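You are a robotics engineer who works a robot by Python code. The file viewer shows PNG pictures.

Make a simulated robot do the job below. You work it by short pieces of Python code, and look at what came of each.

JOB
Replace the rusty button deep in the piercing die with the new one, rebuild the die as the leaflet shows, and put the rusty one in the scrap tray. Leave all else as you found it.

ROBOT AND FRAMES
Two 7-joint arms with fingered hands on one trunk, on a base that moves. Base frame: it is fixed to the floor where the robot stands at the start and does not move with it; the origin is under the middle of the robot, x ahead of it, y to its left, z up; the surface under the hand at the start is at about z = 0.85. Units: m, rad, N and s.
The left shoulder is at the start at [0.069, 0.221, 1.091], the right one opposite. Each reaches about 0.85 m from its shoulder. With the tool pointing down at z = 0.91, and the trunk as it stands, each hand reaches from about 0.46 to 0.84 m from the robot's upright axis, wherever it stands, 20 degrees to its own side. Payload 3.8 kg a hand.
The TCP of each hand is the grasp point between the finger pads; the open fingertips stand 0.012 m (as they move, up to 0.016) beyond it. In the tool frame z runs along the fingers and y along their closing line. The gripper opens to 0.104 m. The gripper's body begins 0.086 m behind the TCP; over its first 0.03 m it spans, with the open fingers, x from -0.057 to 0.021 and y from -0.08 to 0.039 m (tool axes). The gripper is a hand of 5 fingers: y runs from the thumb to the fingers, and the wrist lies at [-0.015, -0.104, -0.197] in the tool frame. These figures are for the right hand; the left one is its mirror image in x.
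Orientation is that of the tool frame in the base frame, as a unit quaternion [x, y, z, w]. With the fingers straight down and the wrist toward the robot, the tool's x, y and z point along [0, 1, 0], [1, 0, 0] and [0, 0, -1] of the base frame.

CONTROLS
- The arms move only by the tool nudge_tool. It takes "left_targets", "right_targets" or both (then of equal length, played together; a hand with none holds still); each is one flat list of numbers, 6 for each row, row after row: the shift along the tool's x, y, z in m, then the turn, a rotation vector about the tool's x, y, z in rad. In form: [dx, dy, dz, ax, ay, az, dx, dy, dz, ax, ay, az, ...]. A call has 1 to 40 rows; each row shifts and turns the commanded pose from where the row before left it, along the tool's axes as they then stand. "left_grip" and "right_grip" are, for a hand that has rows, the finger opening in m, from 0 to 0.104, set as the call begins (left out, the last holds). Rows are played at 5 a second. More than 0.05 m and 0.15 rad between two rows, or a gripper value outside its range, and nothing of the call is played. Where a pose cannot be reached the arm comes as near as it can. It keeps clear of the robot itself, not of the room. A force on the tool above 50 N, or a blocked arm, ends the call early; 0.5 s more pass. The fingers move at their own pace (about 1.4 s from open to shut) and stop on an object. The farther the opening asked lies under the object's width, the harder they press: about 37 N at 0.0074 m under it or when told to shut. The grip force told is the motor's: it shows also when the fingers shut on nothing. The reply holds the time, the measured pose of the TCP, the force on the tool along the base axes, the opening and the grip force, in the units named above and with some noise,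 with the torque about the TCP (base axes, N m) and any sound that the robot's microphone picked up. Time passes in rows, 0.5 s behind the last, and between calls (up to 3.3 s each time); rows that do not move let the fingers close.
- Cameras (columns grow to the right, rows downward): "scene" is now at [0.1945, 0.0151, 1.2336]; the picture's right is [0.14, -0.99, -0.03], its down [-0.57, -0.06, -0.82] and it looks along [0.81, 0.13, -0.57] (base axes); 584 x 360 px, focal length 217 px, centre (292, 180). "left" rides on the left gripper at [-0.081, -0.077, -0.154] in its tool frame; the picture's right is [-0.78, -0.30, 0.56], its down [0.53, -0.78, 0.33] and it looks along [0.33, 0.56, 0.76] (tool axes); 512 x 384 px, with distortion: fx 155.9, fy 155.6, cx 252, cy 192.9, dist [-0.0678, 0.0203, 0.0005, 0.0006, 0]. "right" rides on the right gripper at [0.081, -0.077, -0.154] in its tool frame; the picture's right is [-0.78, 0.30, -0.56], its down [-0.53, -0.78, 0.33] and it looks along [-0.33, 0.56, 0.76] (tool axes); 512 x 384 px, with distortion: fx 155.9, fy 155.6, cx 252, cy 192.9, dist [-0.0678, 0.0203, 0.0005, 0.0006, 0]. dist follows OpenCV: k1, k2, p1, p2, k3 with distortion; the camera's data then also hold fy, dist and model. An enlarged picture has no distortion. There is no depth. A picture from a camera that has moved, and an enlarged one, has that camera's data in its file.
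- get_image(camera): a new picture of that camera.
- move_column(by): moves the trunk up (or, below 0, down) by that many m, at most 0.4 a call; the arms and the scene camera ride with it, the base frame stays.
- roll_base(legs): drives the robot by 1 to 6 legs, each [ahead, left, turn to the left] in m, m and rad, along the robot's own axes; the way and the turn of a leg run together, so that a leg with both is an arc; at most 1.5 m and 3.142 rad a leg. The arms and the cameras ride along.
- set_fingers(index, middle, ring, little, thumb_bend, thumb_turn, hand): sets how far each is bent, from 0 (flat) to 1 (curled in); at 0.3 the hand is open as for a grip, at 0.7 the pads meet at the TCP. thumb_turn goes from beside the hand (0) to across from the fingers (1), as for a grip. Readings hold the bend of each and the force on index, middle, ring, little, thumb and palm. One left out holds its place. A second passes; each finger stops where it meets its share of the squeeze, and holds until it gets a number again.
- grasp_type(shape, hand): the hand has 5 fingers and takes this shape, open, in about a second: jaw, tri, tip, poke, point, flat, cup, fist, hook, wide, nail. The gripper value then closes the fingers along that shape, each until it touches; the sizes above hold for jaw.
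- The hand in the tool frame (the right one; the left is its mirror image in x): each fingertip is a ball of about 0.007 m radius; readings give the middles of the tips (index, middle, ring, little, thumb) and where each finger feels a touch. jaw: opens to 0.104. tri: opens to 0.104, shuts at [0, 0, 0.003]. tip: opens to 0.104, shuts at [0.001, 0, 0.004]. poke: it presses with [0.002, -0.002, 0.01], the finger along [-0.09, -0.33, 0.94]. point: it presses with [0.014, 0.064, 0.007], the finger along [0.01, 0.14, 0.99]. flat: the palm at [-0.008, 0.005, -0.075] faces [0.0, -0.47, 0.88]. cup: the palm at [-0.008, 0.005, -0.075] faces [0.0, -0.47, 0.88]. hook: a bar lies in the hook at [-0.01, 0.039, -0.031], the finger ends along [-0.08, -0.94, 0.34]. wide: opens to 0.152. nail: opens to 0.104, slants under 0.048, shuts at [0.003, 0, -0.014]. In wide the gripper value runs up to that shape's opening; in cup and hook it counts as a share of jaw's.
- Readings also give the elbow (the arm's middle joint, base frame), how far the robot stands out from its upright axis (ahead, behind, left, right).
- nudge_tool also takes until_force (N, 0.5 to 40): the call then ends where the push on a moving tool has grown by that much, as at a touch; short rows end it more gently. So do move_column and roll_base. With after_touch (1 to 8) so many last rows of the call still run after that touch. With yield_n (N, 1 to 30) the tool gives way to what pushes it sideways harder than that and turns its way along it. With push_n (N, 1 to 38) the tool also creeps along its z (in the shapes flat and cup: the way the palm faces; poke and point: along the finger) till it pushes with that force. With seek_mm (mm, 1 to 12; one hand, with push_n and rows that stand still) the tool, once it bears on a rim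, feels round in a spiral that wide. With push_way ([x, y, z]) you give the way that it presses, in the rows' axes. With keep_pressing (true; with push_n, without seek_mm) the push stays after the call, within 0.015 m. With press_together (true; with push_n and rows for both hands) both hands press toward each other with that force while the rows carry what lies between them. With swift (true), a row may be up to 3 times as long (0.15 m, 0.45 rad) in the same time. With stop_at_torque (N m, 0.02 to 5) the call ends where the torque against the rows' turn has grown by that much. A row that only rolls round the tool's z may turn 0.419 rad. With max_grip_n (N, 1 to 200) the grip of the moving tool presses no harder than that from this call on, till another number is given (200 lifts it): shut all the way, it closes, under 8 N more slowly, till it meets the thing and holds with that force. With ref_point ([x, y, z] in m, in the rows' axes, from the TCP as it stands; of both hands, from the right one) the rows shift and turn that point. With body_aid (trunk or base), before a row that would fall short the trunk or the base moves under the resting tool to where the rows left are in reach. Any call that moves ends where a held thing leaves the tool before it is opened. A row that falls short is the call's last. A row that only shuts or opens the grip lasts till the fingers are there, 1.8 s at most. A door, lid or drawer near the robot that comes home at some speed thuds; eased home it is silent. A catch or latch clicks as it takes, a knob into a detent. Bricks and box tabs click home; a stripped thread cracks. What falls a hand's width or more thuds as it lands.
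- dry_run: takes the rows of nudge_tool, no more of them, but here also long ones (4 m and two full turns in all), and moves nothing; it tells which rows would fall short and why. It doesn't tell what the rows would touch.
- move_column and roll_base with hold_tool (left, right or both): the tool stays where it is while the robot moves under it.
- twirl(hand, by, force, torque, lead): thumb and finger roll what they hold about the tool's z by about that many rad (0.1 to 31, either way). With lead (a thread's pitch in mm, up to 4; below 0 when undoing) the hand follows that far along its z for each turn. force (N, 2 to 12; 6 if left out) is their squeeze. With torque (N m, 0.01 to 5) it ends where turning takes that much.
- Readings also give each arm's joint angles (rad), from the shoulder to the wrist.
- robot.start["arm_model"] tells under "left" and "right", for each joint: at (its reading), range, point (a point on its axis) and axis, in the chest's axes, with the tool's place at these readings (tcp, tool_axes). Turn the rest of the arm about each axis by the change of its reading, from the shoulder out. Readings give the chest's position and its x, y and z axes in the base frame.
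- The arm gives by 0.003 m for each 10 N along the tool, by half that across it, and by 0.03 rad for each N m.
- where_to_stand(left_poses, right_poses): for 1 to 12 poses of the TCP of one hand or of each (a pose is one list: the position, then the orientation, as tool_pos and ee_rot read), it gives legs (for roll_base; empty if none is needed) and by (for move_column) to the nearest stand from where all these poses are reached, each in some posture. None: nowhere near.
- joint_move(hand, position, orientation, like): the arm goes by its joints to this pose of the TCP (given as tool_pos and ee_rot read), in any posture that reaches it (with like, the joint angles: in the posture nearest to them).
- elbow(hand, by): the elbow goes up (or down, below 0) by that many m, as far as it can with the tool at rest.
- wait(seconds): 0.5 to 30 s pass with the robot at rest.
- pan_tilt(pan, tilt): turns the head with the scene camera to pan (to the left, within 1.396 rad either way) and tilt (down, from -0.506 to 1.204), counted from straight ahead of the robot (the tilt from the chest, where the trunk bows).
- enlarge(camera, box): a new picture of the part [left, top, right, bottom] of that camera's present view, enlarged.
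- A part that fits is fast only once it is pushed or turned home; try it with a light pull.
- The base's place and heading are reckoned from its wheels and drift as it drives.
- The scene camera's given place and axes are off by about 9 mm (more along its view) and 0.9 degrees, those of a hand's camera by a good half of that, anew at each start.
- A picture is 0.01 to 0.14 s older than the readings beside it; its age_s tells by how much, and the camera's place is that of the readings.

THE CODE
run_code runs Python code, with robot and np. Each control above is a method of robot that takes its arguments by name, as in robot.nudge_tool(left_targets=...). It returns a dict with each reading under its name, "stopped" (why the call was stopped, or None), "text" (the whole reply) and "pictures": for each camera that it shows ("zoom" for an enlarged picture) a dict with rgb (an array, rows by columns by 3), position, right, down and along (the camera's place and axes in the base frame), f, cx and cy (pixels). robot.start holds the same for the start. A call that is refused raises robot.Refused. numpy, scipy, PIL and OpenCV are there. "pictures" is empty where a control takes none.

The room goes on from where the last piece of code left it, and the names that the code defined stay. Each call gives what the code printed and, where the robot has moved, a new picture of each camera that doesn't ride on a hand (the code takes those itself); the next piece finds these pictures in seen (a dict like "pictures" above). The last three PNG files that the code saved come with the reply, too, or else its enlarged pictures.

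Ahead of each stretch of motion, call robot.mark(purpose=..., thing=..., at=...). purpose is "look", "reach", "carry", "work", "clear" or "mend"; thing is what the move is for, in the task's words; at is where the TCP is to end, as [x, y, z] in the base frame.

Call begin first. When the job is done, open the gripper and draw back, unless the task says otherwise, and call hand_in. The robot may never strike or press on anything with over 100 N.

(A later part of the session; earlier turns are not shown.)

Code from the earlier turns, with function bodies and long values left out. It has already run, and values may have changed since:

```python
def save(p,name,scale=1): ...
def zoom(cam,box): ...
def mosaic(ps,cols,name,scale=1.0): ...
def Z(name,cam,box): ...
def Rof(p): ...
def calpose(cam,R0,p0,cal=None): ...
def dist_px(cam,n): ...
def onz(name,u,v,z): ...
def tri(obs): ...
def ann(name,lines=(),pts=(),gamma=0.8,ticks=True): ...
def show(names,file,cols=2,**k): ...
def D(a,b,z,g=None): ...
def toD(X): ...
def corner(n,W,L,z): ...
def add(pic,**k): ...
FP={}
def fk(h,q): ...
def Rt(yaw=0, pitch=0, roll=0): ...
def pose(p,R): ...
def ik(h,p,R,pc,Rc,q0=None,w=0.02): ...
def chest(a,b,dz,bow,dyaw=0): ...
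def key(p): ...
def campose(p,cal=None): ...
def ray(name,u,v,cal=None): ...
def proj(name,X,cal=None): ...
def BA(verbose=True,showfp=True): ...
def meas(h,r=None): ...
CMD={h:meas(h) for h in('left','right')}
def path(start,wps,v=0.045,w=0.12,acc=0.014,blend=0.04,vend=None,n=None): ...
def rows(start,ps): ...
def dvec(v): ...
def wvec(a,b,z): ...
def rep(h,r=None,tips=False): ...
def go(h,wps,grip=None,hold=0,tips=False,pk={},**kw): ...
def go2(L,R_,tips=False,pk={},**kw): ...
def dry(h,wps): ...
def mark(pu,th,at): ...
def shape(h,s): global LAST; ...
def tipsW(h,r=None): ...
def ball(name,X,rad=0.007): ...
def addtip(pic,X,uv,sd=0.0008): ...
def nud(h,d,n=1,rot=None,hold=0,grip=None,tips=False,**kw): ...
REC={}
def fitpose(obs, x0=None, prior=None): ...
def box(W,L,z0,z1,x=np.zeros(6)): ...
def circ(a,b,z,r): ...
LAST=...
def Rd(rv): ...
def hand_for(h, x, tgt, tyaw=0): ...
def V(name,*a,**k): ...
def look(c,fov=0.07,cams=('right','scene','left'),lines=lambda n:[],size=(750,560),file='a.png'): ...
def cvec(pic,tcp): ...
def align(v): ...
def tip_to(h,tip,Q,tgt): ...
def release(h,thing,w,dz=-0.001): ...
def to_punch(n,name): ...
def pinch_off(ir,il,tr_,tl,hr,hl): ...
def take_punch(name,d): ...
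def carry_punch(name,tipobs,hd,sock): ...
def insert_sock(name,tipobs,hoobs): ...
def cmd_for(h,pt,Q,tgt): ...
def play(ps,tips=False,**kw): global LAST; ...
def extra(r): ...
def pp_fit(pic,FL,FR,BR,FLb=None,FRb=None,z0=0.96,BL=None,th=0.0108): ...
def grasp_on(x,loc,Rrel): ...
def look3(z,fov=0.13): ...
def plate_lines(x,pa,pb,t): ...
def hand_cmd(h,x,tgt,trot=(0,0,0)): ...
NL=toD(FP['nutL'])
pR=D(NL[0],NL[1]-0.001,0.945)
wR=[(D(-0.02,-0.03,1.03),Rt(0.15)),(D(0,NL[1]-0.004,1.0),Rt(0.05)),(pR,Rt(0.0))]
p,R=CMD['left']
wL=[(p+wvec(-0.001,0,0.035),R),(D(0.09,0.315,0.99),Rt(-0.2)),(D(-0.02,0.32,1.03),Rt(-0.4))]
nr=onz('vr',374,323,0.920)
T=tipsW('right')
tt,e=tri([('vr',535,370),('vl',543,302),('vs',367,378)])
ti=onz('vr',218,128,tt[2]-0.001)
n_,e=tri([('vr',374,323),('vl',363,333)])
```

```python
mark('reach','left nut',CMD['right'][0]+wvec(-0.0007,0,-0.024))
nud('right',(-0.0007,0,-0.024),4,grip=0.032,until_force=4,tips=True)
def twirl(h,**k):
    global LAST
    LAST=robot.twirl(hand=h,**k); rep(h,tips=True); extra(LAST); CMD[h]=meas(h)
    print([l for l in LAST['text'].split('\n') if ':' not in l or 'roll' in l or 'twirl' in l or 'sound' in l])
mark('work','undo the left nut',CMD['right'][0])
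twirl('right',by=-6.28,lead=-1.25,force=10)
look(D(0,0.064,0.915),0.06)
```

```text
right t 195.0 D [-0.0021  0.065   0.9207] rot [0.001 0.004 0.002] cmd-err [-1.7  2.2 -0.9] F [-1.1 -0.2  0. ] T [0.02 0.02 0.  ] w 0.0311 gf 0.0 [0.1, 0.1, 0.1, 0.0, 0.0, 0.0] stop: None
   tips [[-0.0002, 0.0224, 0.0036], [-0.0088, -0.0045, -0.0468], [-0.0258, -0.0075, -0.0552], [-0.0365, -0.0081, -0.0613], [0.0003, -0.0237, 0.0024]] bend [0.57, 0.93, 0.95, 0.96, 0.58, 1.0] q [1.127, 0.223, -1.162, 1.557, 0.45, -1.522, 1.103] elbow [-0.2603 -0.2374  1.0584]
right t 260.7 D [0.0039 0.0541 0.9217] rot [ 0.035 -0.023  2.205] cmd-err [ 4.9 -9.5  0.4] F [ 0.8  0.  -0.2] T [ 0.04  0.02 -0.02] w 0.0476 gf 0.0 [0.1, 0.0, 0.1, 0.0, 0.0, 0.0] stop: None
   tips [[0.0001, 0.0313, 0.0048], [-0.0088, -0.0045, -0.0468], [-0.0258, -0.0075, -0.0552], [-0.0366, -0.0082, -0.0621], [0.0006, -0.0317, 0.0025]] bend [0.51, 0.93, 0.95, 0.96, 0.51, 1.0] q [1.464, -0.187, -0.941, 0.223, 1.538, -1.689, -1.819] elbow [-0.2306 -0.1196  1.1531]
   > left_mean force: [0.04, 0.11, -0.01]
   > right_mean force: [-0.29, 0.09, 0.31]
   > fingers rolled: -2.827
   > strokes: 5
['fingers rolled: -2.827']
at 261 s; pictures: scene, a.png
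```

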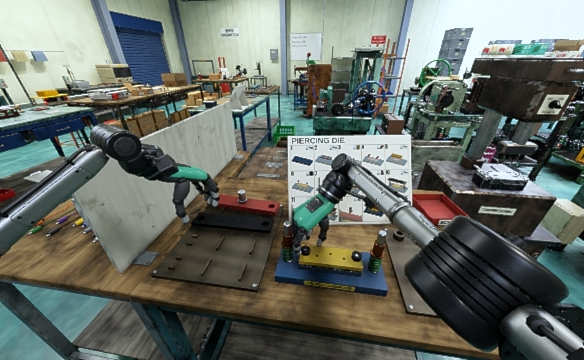

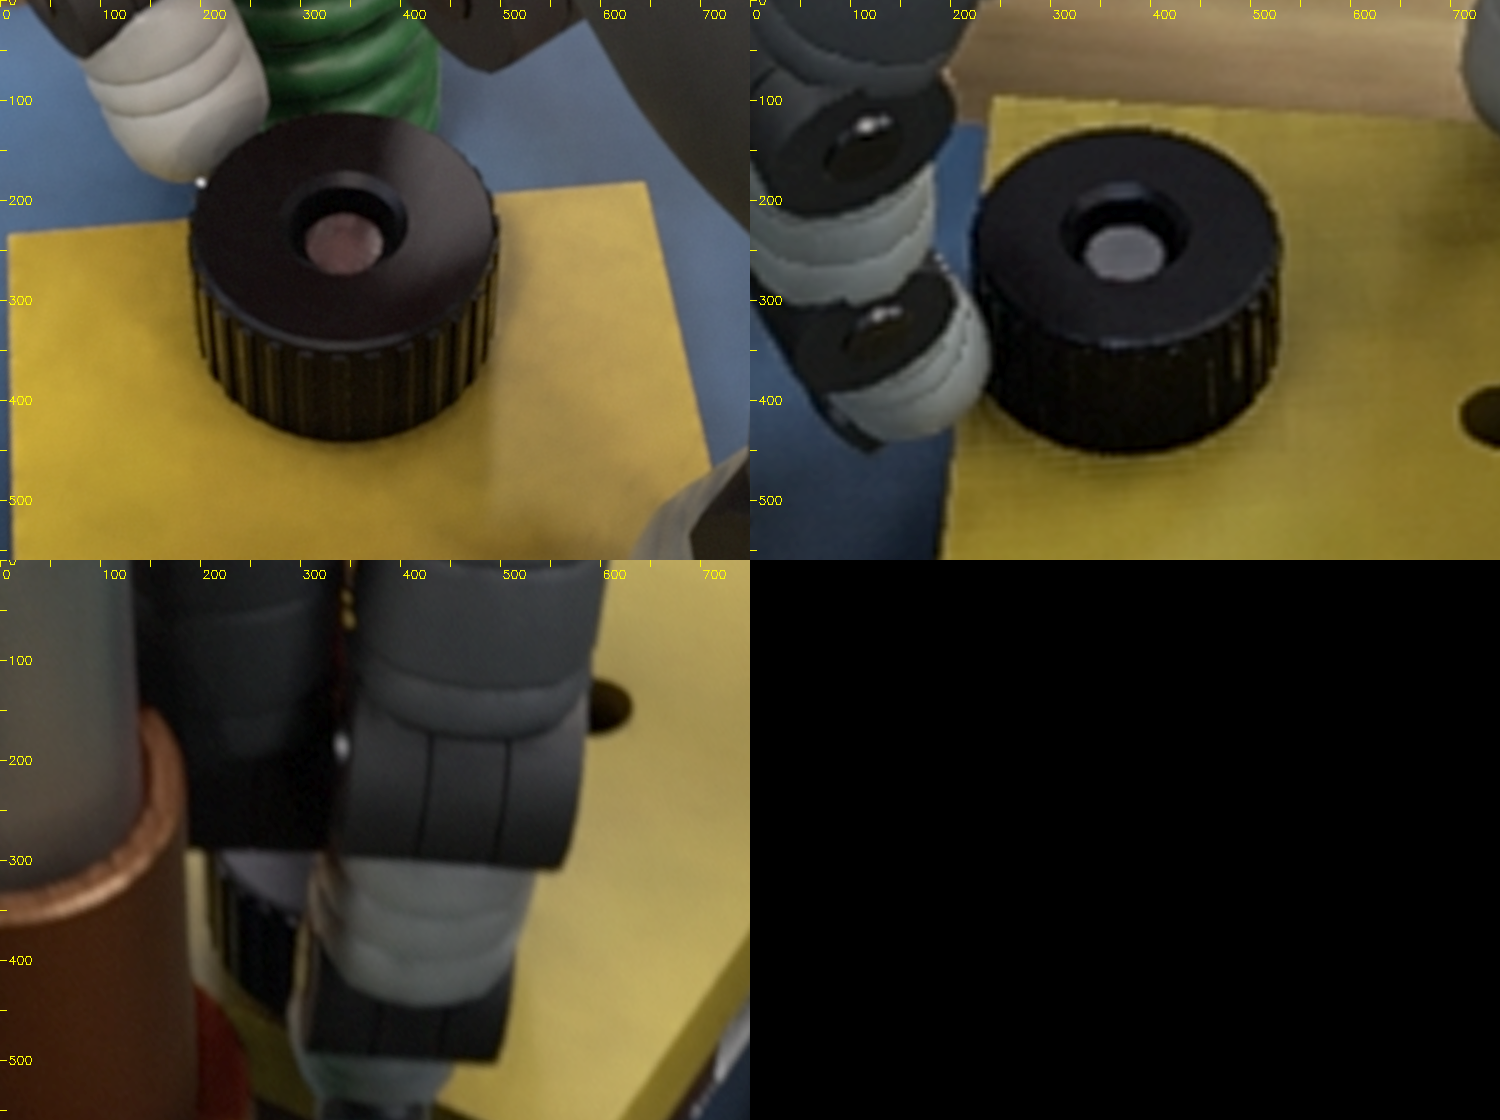

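```python
print(LAST['text'])
V('w','scene',D(0,0.03,0.97),0.36,(1400,900),maxtiles=5); V('vl','left',D(0,0.08,0.98),0.2,maxtiles=4); V('vr','right',D(0,0.08,0.96),0.16,maxtiles=4)
mosaic([ann('w'),np.hstack([ann('vr',gamma=.6),ann('vl',gamma=.6)])],1,'a.png')
```

```text
time_s: 260.7
left_tool_pos: [0.7651, 0.4128, 1.0301]
left_ee_rot: [0.908, 0.42, -0.004, -0.004]
left_force: [0.7, -0.1, 0.3]
left_mean force: [0.04, 0.11, -0.01]
left_wrist_torque: [-0.02, -0.05, 0.02]
left_width: 0.0638
left_gripper_force: 0.2
left_shape: jaw
left_bend: [0.45, 0.45, 0.45, 0.46, 0.46, 0.99]
left_finger forces: [0.1, 0.0, 0.0, 0.0, 0.1, 0.0]
left_fingertips: [[-0.007, 0.0397, 0.0041], [0.0122, 0.039, 0.0048], [0.0271, 0.0394, 0.0004], [0.0418, 0.041, -0.0119], [0.0002, -0.0401, 0.003]]
left_joint angles: [0.827, 1.014, -0.403, 1.82, 1.196, -1.407, 0.068]
left_elbow: [0.4657, 0.6811, 1.0871]
right_tool_pos: [0.707, 0.1518, 0.9217]
right_ee_rot: [-0.165, 0.986, 0.017, -0.001]
right_force: [0.8, -0.2, -0.2]
right_mean force: [-0.29, 0.09, 0.31]
right_wrist_torque: [0.04, 0.01, -0.02]
right_width: 0.0476
right_gripper_force: 0.0
right_shape: tip
right_bend: [0.51, 0.93, 0.95, 0.96, 0.51, 1.0]
right_finger forces: [0.1, 0.0, 0.1, 0.0, 0.0, 0.0]
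right_fingertips: [[0.0001, 0.0313, 0.0048], [-0.0088, -0.0045, -0.0468], [-0.0258, -0.0075, -0.0552], [-0.0366, -0.0082, -0.0621], [0.0006, -0.0317, 0.0025]]
right_joint angles: [1.464, -0.187, -0.941, 0.223, 1.538, -1.689, -1.819]
right_elbow: [0.4314, 0.0559, 1.1531]
trunk travel left (down, up): [-0.269, 0.188]
robot x, y, heading: [0.1724, 0.287, -0.301]
stands out: [0.686, 0.381, 0.541, 0.351]
chest position: [0.1681, 0.2867, 1.1954]
chest axes: [[0.9506, -0.2955, -0.0953], [0.2968, 0.9549, -0.0001], [0.091, -0.0282, 0.9955]]
head pan, tilt: [0.145, 0.405]
fingers rolled: -2.827
strokes: 5
at 261 s; pictures: a.png
```

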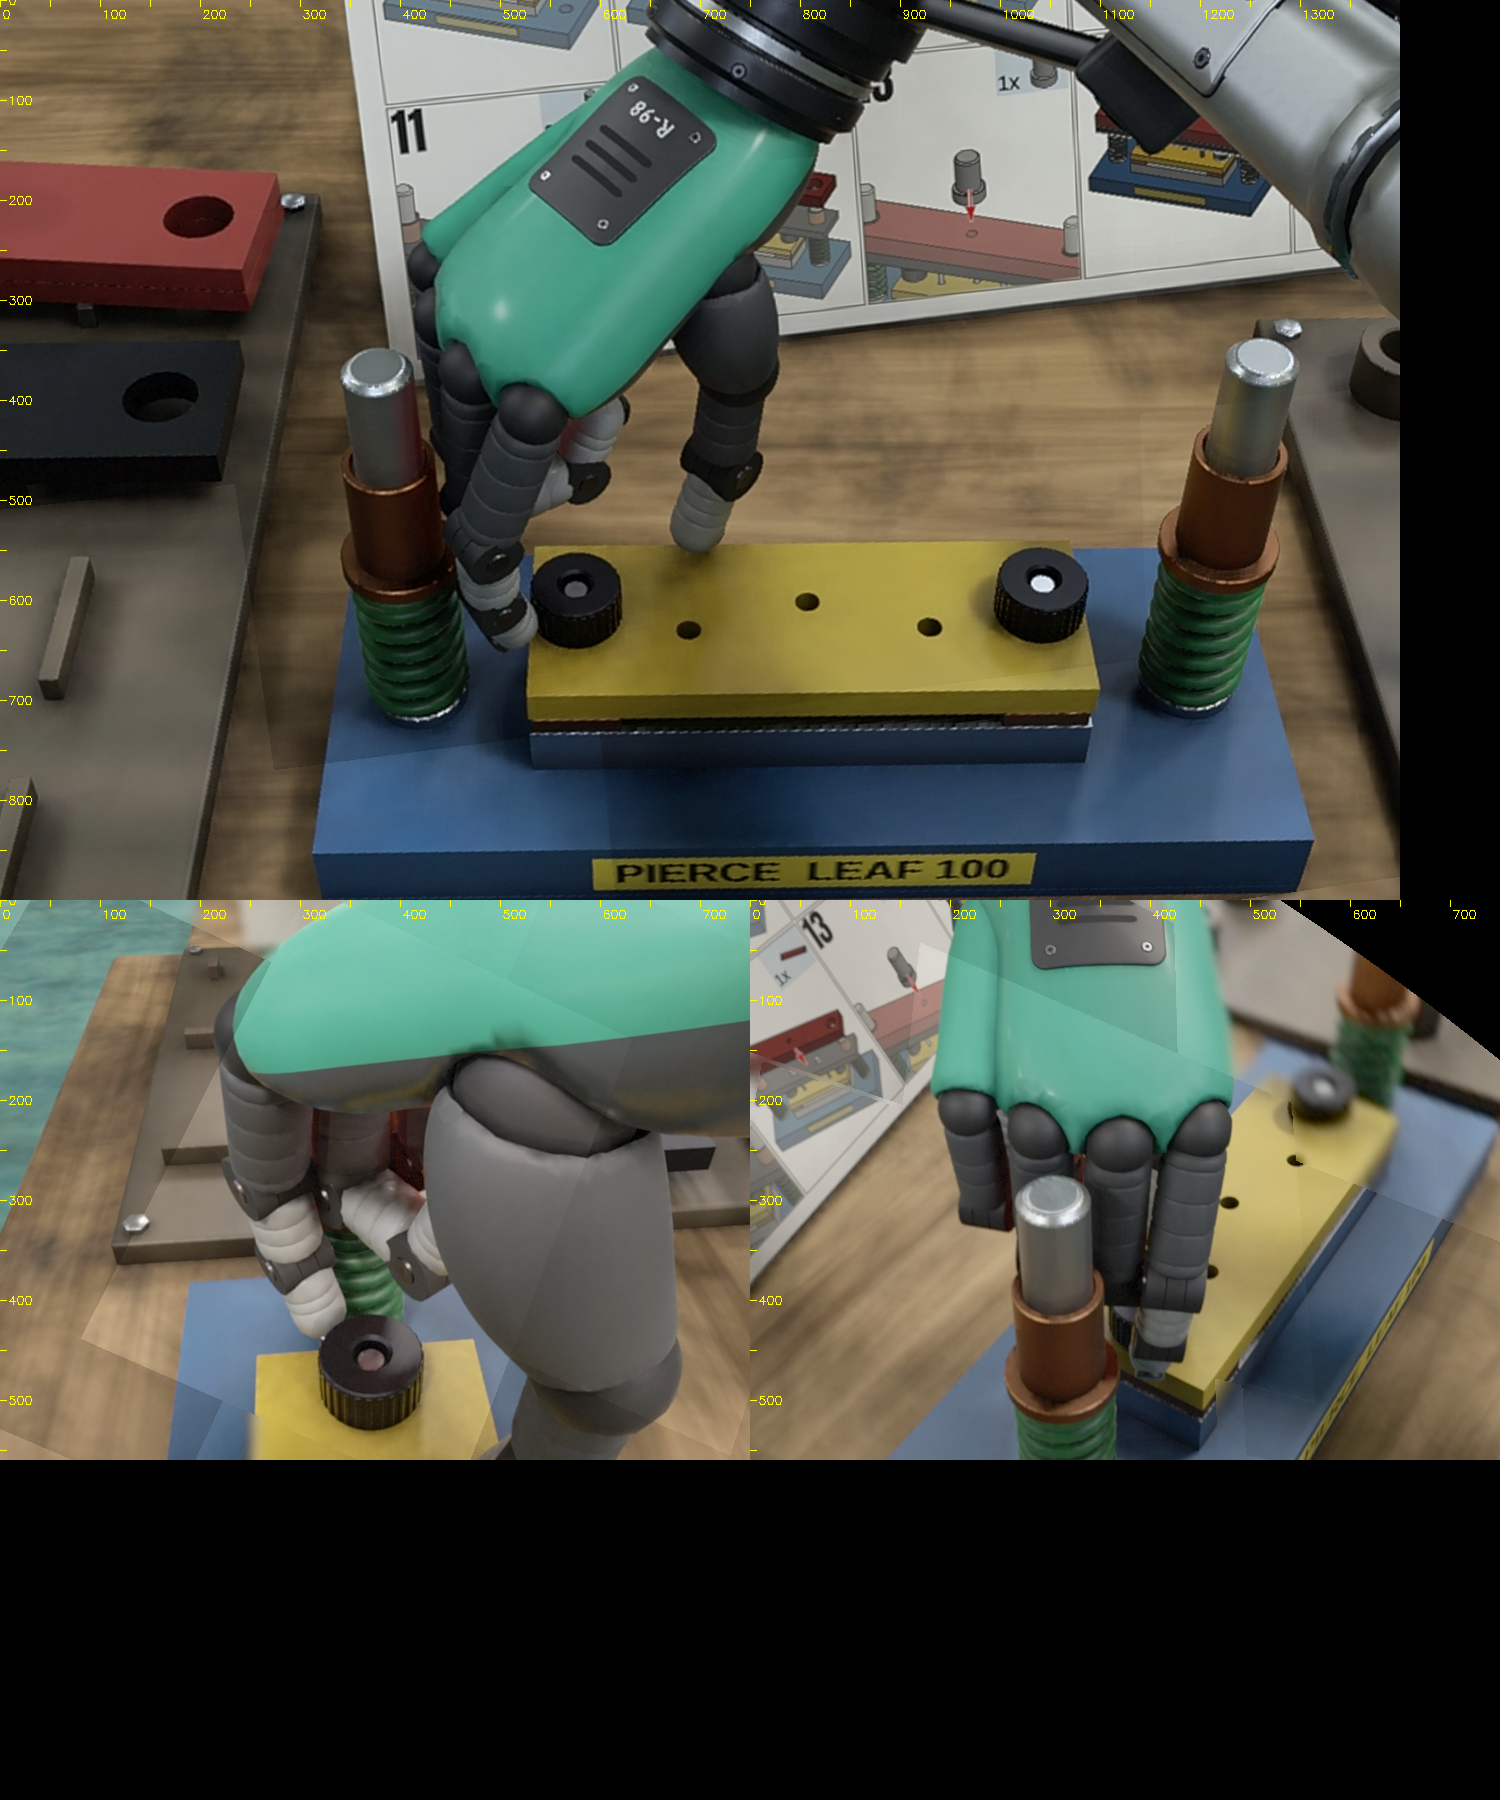

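```python
print([k for k in LAST if not k.startswith(('left_','right_'))], LAST['stopped'])
V('n5','scene',D(0,0.06,0.915),0.06,maxtiles=4); V('n6','scene',D(0,-0.06,0.915),0.06,maxtiles=4)
L=lambda b:[circ(0,b,0.920,0.0115),circ(0,b,0.918,0.0033),circ(-0.005,np.sign(b)*0.0333,0.9065,0.003)]+box(0.0277,0.0768,0.9065,0.9065)[:1]
mosaic([ann('n1',lines=L(.064),gamma=.5),ann('n5',lines=L(.064),gamma=.5),ann('n2',lines=L(-.064),gamma=.5),ann('n6',lines=L(-.064),gamma=.5)],2,'a.png')
```

```text
['stopped', 'text', 'time_s', 'trunk travel left (down, up)', 'robot x, y, heading', 'stands out', 'chest position', 'chest axes', 'head pan, tilt', 'fingers rolled', 'strokes', 'pictures'] None
at 261 s; pictures: a.png
```

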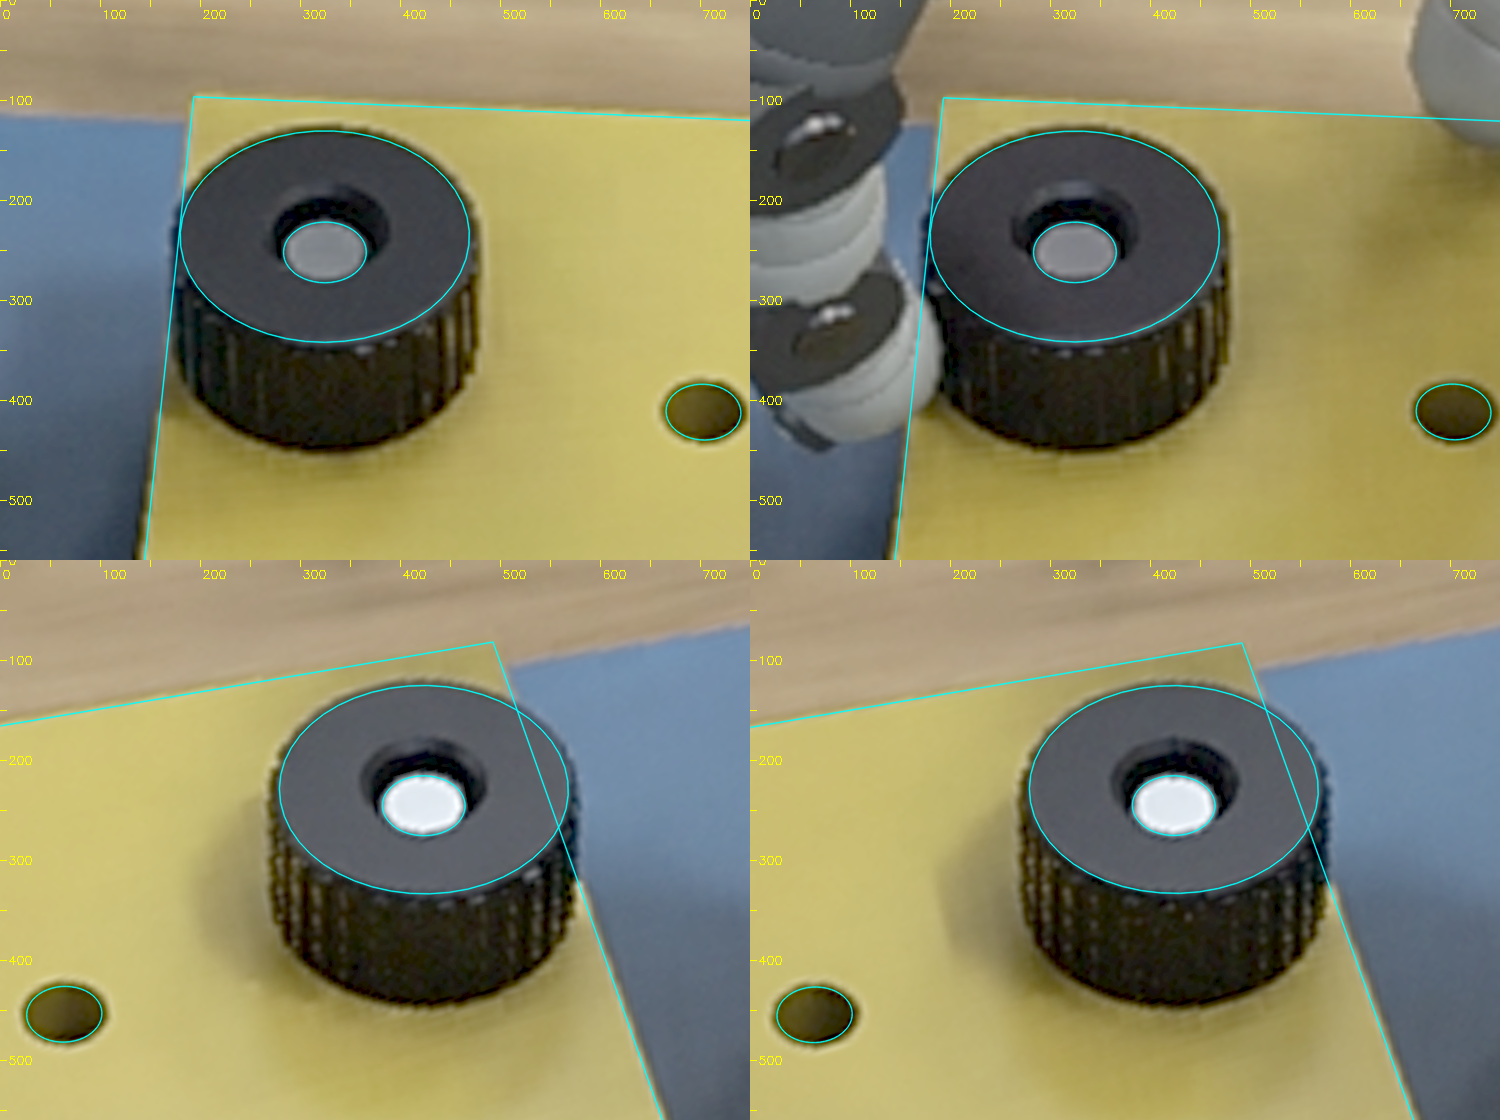

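```python
print([ (j['range']) for j in robot.start['arm_model']['right']['joints']] if 'joints' in robot.start['arm_model']['right'] else robot.start['arm_model']['right'])
CMD['right']=meas('right'); p,R=CMD['right']
def nutpose(c,yaw,roll,z):
    R=Rt(yaw,0,roll); return D(c[0],c[1],z)-R@np.array([0,0,0.0035]),R
wps=[(D(0.004,0.04,0.945),R),(D(0.0,0.025,0.955),Rt(1.3,0,0.1)),(D(0,0.045,0.95),Rt(0.3,0,0.2)),nutpose(NL,-0.6,0.2,0.941)]
dry('right',wps)
dry('right',wps+[nutpose(NL,-0.9,0.2,0.916)])
dry('right',wps+[nutpose(NL,0.9,0.2,0.916)])
```

```text
{'at': [1.58581, 0.69377, -0.81943, 2.20086, 1.11649, -2.0101, 1.16239], 'range': [[-1.15192, 2.96706], [-0.40143, 2.56563], [-2.56563, 2.56563], [0.03491, 2.51327], [-2.86234, 2.86234], [-2.00713, 2.00713], [-3.00197, 3.00197]], 'point': [[0.0396, -0.1521, 0.0002], [0.0396, -0.2212, 0.0002], [0.107, -0.2772, 0.0012], [0.2777, -0.3912, 0.024], [0.2952, -0.3096, 0.0941], [0.2764, -0.1243, 0.2169], [0.3179, -0.1243, 0.1807]], 'axis': [[0.0, -1.0, 0.0], [0.0153, 0.0, -0.9999], [0.7688, -0.6394, 0.0118], [-0.4477, -0.5249, 0.7239], [-0.084, 0.8306, 0.5504], [0.6034, -0.3972, 0.6914], [0.7534, 0.0, -0.6575]], 'slides': [False, False, False, False, False, False, False], 'tcp': [0.4193, -0.1093, 0.0454], 'tool_axes': [[0.0001, 1.0, 0.0001], [0.9786, -0.0001, 0.206], [0.206, 0.0, -0.9786]]}
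every row is in reach
right fingertips at the last pose, as now bent (base frame): [[0.726, 0.139, 0.941], [0.69, 0.155, 0.989], [0.674, 0.147, 0.993], [0.663, 0.14, 0.998], [0.687, 0.189, 0.941]]
every row is in reach
right fingertips at the last pose, as now bent (base frame): [[0.718, 0.135, 0.915], [0.688, 0.161, 0.963], [0.671, 0.157, 0.968], [0.658, 0.154, 0.972], [0.695, 0.193, 0.916]]
every row is in reach
right fingertips at the last pose, as now bent (base frame): [[0.733, 0.181, 0.916], [0.715, 0.146, 0.964], [0.722, 0.13, 0.969], [0.727, 0.118, 0.973], [0.681, 0.145, 0.917]]
at 261 s; pictures: scene
```

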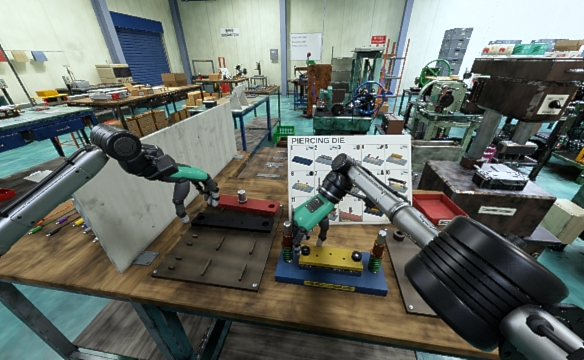

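```python
hv=nutpose(NL,-0.4,0.2,0.934)
wps=[(D(0.004,0.053,0.938),R),(D(0.003,0.03,0.953),Rt(2.0,0,0.03)),(D(0.0,0.028,0.955),Rt(1.3,0,0.1)),(D(0,0.05,0.95),Rt(0.3,0,0.2)),hv]
mark('mend','hand turned back over the left nut',hv[0])
go('right',wps,grip=0.036,pk=dict(v=0.03,w=0.13,acc=0.008,blend=[0.008,0.03,0.04,0.04]),until_force=None or 8,tips=True)
look(D(0,0.064,0.925),0.09)
```

```text
right t 266.8 D [0.0007 0.0637 0.9369] rot [ 0.203 -0.044 -0.401] cmd-err [ 0.8  0.5 -0.5] F [-0.8  0.3  0.6] T [-0.03  0.05  0.03] w 0.0354 gf 0.1 [0.0, 0.1, 0.0, 0.1, 0.0, 0.0] stop: None
   tips [[0.0, 0.0254, 0.0036], [-0.0082, -0.0044, -0.0468], [-0.0258, -0.0075, -0.0552], [-0.0366, -0.0084, -0.0612], [-0.0002, -0.0261, 0.0034]] bend [0.56, 0.93, 0.95, 0.96, 0.56, 1.0] q [1.014, 0.161, -1.026, 1.607, 0.248, -1.677, 1.452] elbow [-0.2717 -0.2197  1.0307]
at 267 s; pictures: scene, a.png
```

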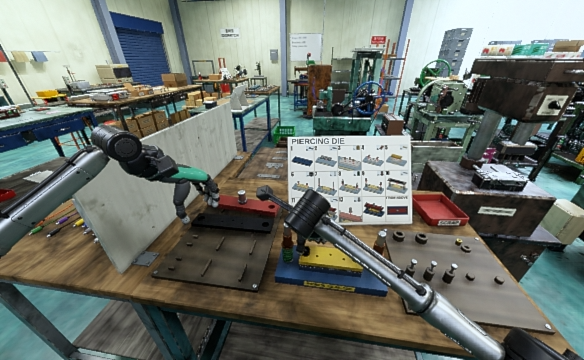

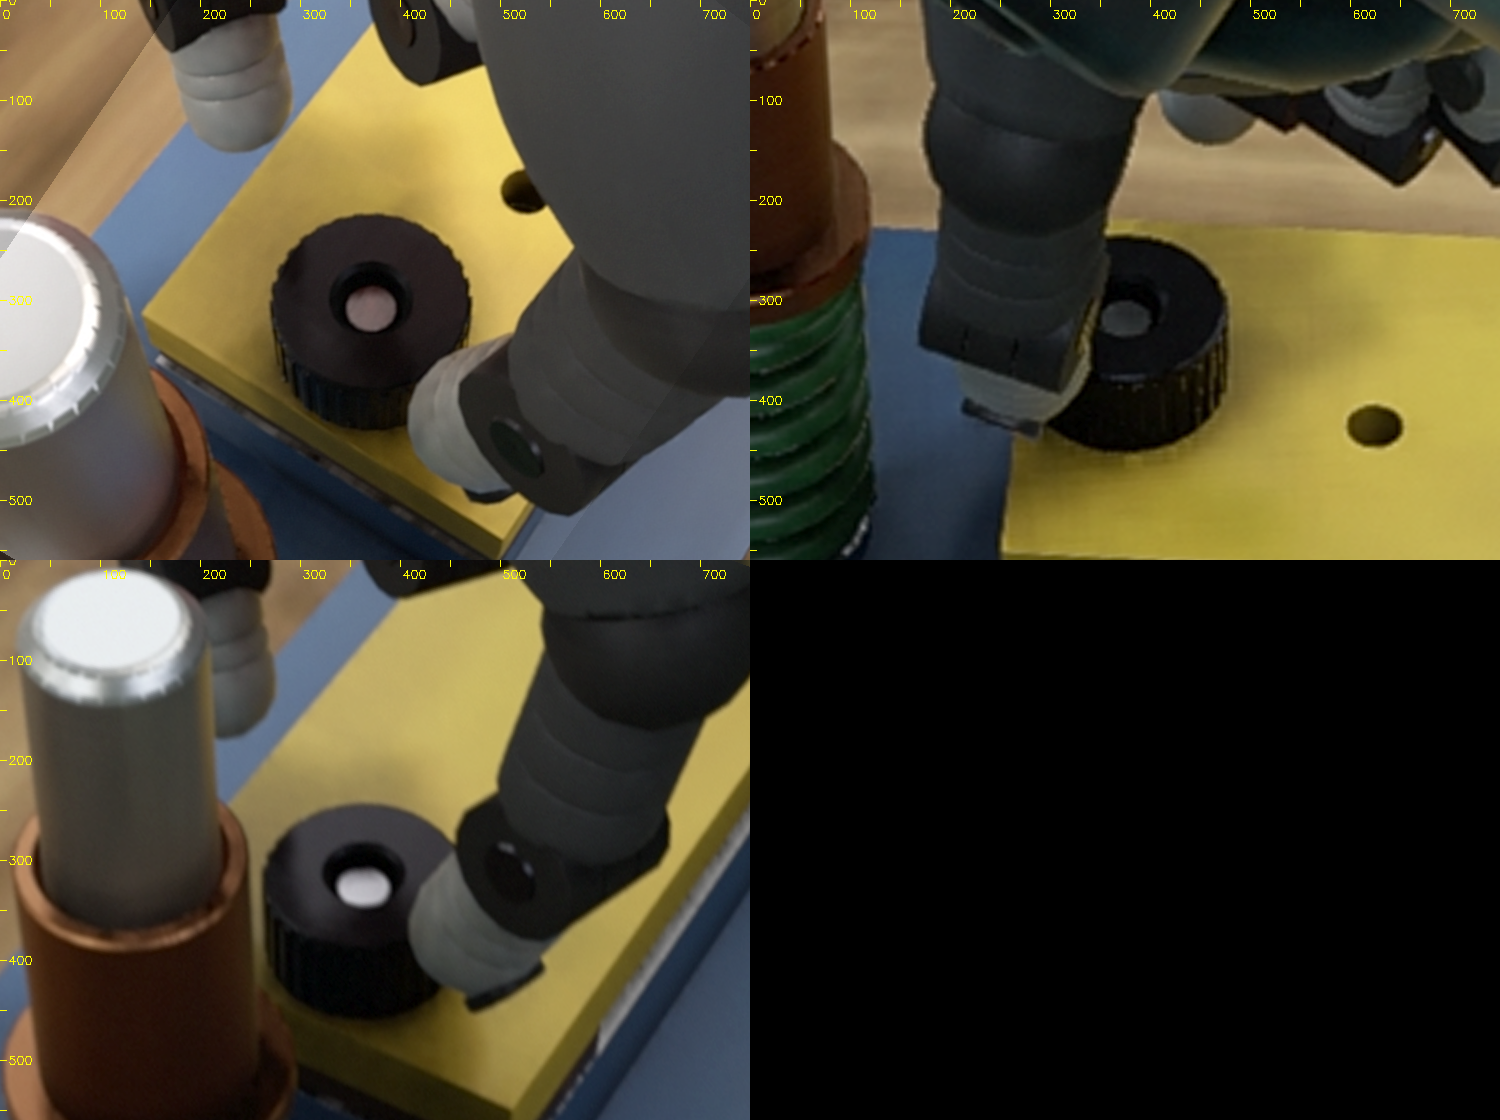

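```python
tt,e=tri([('vr',468,428),('vl',470,368),('vs',276,365)]); print('thumb',toD(tt),e)
ti,e=tri([('vr',235,102),('vl',225,127),('vs',460,95)]); print('index',toD(ti),e)
n_,e=tri([('vr',371,298),('vl',363,310),('vs',373,305)]); print('nut',toD(n_),e)
T=tipsW('right'); print(toD(T[4]),toD(T[0]))
print('nut - pinch',dvec(n_-(tt+ti)/2))
```

```text
thumb [-0.0194  0.0748  0.9301] [0.0011 0.0007 0.0006]
index [0.0264 0.0554 0.9306] [0.0001 0.0001 0.0002]
nut [0.001  0.0643 0.9195] [0.0005 0.0005 0.0001]
[-0.0231  0.0744  0.9335] [0.0244 0.0544 0.9334]
nut - pinch [-0.0025 -0.0008 -0.0109]
at 267 s; pictures: none, as the robot has not moved
```

```python
d=(-0.0022,-0.0007,-0.0152)
mark('reach','left nut',CMD['right'][0]+wvec(*d))
nud('right',d,4,until_force=4)
nud('right',(0,0,0),1,hold=2,grip=0.0,max_grip_n=22,tips=True)
def turn_rows(h,c,ang,n,lead=0.0,ease=True):
    p,R=CMD[h]; ps=[]
    for k in range(1,n+1):
        s=k/n
        if ease and n>3: s=0.5*s+0.5*(0.5-0.5*np.cos(np.pi*s))
        Q=Rd((0,0,ang*s)); q=c+Q@(p-c); q[2]=p[2]+lead*ang*s/(2*np.pi); ps.append((q,Q@R))
    return ps
def pinch_c(h): p,R=CMD[h]; return p+R@np.array([0,0,0.0035])
mark('work','undo the left nut',CMD['right'][0])
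ps=turn_rows('right',pinch_c('right'),0.25,4,0.00125)
play({'right':ps+[ps[-1]]*2},tips=True,stop_at_torque=0.6)
look(D(0,0.064,0.918),0.07)
```

```text
right t 268.1 D [-0.0012  0.0638  0.9223] rot [ 0.2   -0.045 -0.397] cmd-err [0.8 1.1 0.3] F [0.3 0.6 0.9] T [ 0.   -0.01  0.02] w 0.0354 gf 0.1 [0.0, 0.0, 0.0, 0.1, 0.0, 0.0] stop: None
right t 270.2 D [-0.0007  0.0639  0.9222] rot [ 0.199 -0.046 -0.397] cmd-err [1.  0.8 0.1] F [ 2.2 -0.  -0.2] T [ 0.01 -0.04  0.05] w 0.0143 gf 22.2 [22.7, 0.0, 0.0, 0.0, 20.9, 0.1] stop: None
   tips [[0.0002, 0.015, 0.0046], [-0.0077, -0.0027, -0.0573], [-0.0251, -0.0078, -0.0634], [-0.0363, -0.0069, -0.0692], [-0.001, -0.0168, 0.0019]] bend [0.64, 1.0, 1.0, 1.0, 0.62, 1.0] q [0.991, 0.166, -1.038, 1.602, 0.23, -1.651, 1.461] elbow [-0.2743 -0.2203  1.0214]
   > left_mean force: [0.05, 0.09, -0.21]
   > right_mean force: [0.26, -0.57, 0.1]
   > right_touch: [[0.0001, 0.0098, 0.0043], -, -, -, [-0.0012, -0.0119, 0.0029]]
right t 271.6 D [-0.0006  0.0639  0.9214] rot [ 0.202 -0.019 -0.147] cmd-err [ 0.6  0.6 -0.8] F [2.9 0.8 0.3] T [-0.03 -0.08 -0.02] w 0.0134 gf 22.1 [22.0, 0.0, 0.0, 0.0, 19.6, 0.1] stop: None
   tips [[0.0002, 0.015, 0.0046], [-0.0075, -0.0022, -0.0589], [-0.0251, -0.0037, -0.0657], [-0.0367, -0.0055, -0.0705], [0.0008, -0.0173, 0.0014]] bend [0.63, 1.0, 1.0, 1.0, 0.62, 1.0] q [0.984, 0.246, -1.018, 1.651, 0.349, -1.501, 1.241] elbow [-0.2767 -0.2445  1.02  ]
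   > left_mean force: [-0.03, -0.16, -0.04]
   > right_mean force: [1.97, -0.31, 0.13]
   > right_touch: [[0.0002, 0.0099, 0.0041], -, -, -, [0.002, -0.0118, 0.0019]]
at 272 s; pictures: scene, a.png
```

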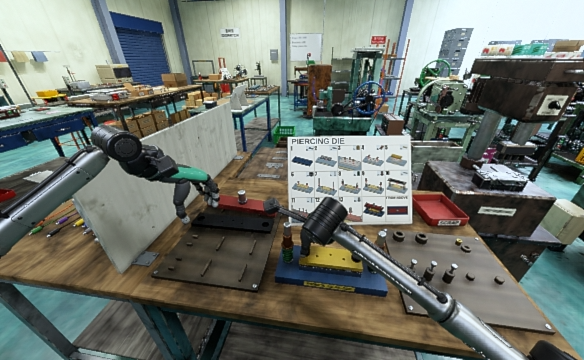

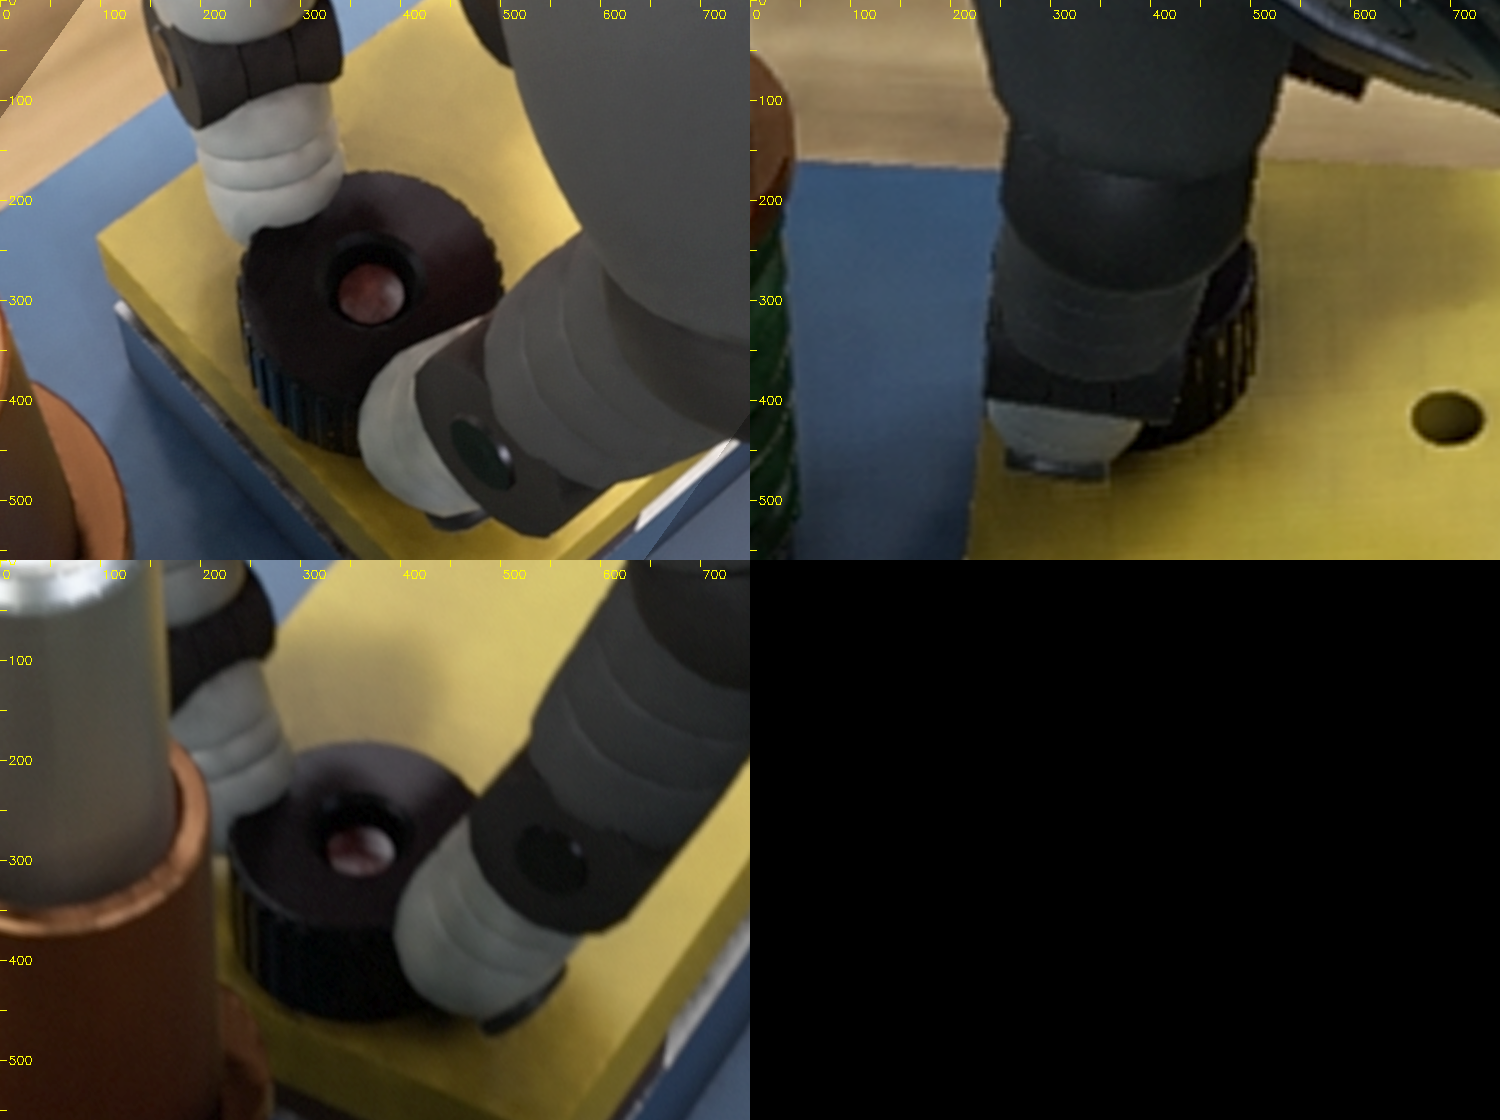

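```python
def nutpic(h,name):
    p,R=meas(h); c=p+R@np.array([0,0,0.003]); V(name,h,c,0.045,(750,560),maxtiles=2)
nutpic('right','k1')
ps=turn_rows('right',pinch_c('right'),0.8,7,0.00125)
play({'right':ps},tips=True,stop_at_torque=0.6)
nutpic('right','k2'); V('vs','scene',D(0,0.06,0.915),0.06,maxtiles=4); V('vl','left',D(0,0.08,0.96),0.16,maxtiles=4)
mosaic([ann('k1',gamma=.4),ann('k2',gamma=.4),ann('vs',lines=L(.064),gamma=.5),ann('vl',gamma=.6)],2,'a.png')
```

```text
right t 273.3 D [-0.0014  0.0641  0.9229] rot [0.194 0.065 0.649] cmd-err [-0.8  0.7  0.5] F [0.7 1.7 0.4] T [0.02 0.03 0.01] w 0.0135 gf 22.1 [21.9, 0.0, 0.0, 0.0, 19.6, 0.0] stop: None
   tips [[0.0016, 0.0146, 0.0038], [-0.0075, -0.0022, -0.0589], [-0.0251, -0.0037, -0.0657], [-0.0367, -0.0055, -0.0705], [0.0014, -0.0176, 0.0031]] bend [0.64, 1.0, 1.0, 1.0, 0.62, 1.0] q [1.047, 0.354, -0.97, 1.51, 0.963, -1.161, 0.307] elbow [-0.2706 -0.2774  1.0432]
   > right_touch: [[0.0007, 0.0091, 0.0034], -, -, -, [0.0002, -0.0124, 0.0028]]
at 273 s; pictures: scene, a.png
```

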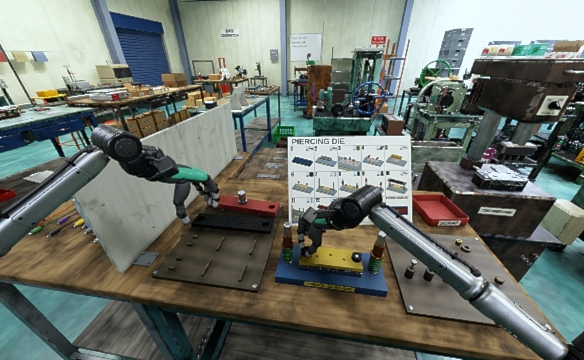

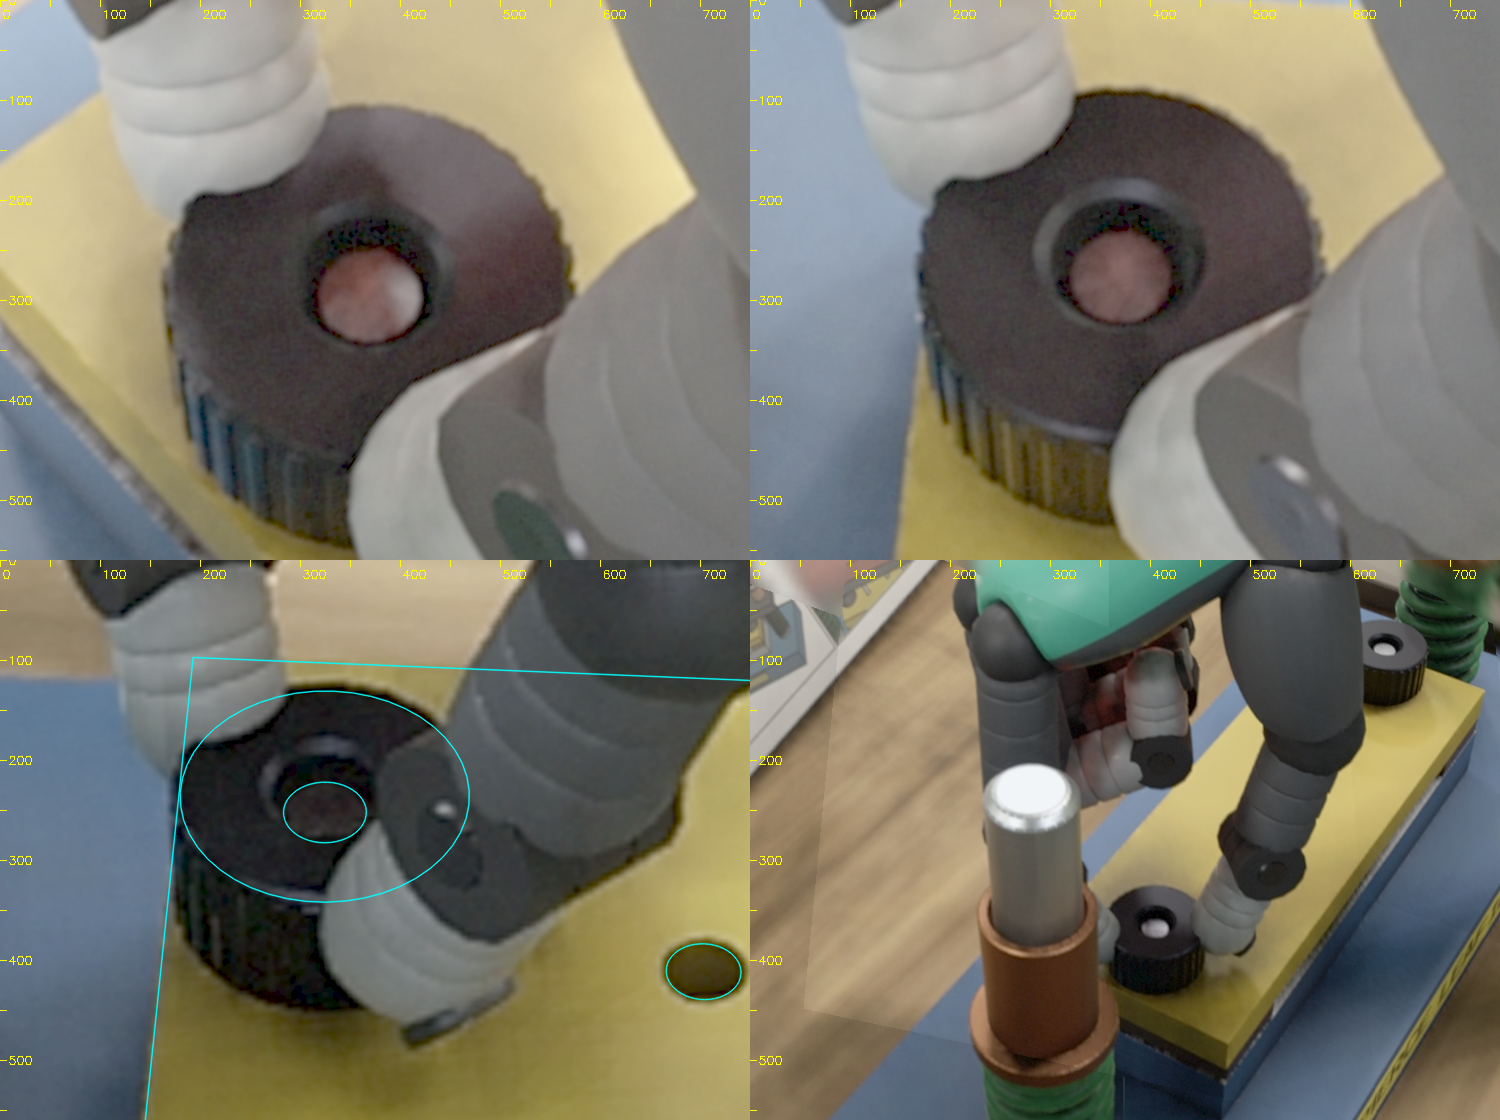

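```python
REC['nutL_pinch']=meas('right')
PT={'right':np.array([0.014,0.063,0.0]),'left':np.array([-0.014,0.063,0.0])}
Rp=Rt(0.5,0.45)
def crankpose(h,c,z,ph,r=0.008,R=None):
    R=Rp if R is None else R
    return D(c[0]+r*np.cos(ph),c[1]+r*np.sin(ph),z)-R@PT[h],R
hv=crankpose('right',NL,0.921+0.007+0.03,np.pi+0.5); print(toD(hv[0]))
dry('right',[hv,crankpose('right',NL,0.927,np.pi)])
mark('clear','left nut',CMD['right'][0]); nud('right',(0,0,0),1,grip=0.036)
p,R=CMD['right']
mark('reach','top face of the left nut',hv[0])
go('right',[(p+[0,0,0.022],R),(hv[0]+[0,0,0.012],Rp),hv],pk=dict(v=0.025,acc=0.008,blend=0.012))
shape('right','point')
look(D(0,0.064,0.94),0.12)
```

```text
[-0.0499  0.0205  0.9306]
every row is in reach
right fingertips at the last pose, as now bent (base frame): [[0.66, 0.144, 0.902], [0.62, 0.127, 0.952], [0.619, 0.11, 0.957], [0.618, 0.097, 0.962], [0.632, 0.139, 0.89]]
right t 274.8 D [-0.001   0.0631  0.922 ] rot [0.191 0.067 0.646] cmd-err [-0.1 -0.5 -0.6] F [0.  0.6 0.9] T [ 0.02 -0.02 -0.01] w 0.0375 gf 0.1 [0.0, 0.0, 0.0, 0.0, 0.0, 0.0] stop: None
   > left_mean force: [-0.07, 0.03, 0.02]
   > right_mean force: [0.21, 0.71, 0.13]
right t 277.1 D [-0.05    0.0209  0.93  ] rot [ 0.115 -0.436  0.493] cmd-err [-0.1  0.4 -0.6] F [-0.6  1.  -0.7] T [ 0.04 -0.02  0.  ] w 0.0377 gf 0.0 [0.0, 0.1, 0.0, 0.0, 0.0, 0.0] stop: None
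right t 278.7 D [-0.0503  0.021   0.9301] rot [ 0.116 -0.434  0.493] cmd-err [-0.3  0.4 -0.3] F [-0.4 -0.8  0.5] T [-0.02  0.04 -0.01] w 0.0 gf 0.1 [0.1, 0.0, 0.0, 0.0, 0.1, 0.0] stop: None
   tips [[0.0148, 0.0648, -0.0005], [-0.0087, -0.0075, -0.0515], [-0.0251, -0.0104, -0.0582], [-0.0355, -0.0117, -0.059], [0.0194, 0.0325, -0.0261]] bend [0.27, 0.96, 0.98, 0.95, 0.96, 0.6] q [0.695, 0.665, -0.967, 2.108, 0.202, -0.946, 0.771] elbow [-0.3588 -0.3602  0.9998]
at 279 s; pictures: scene, a.png
```

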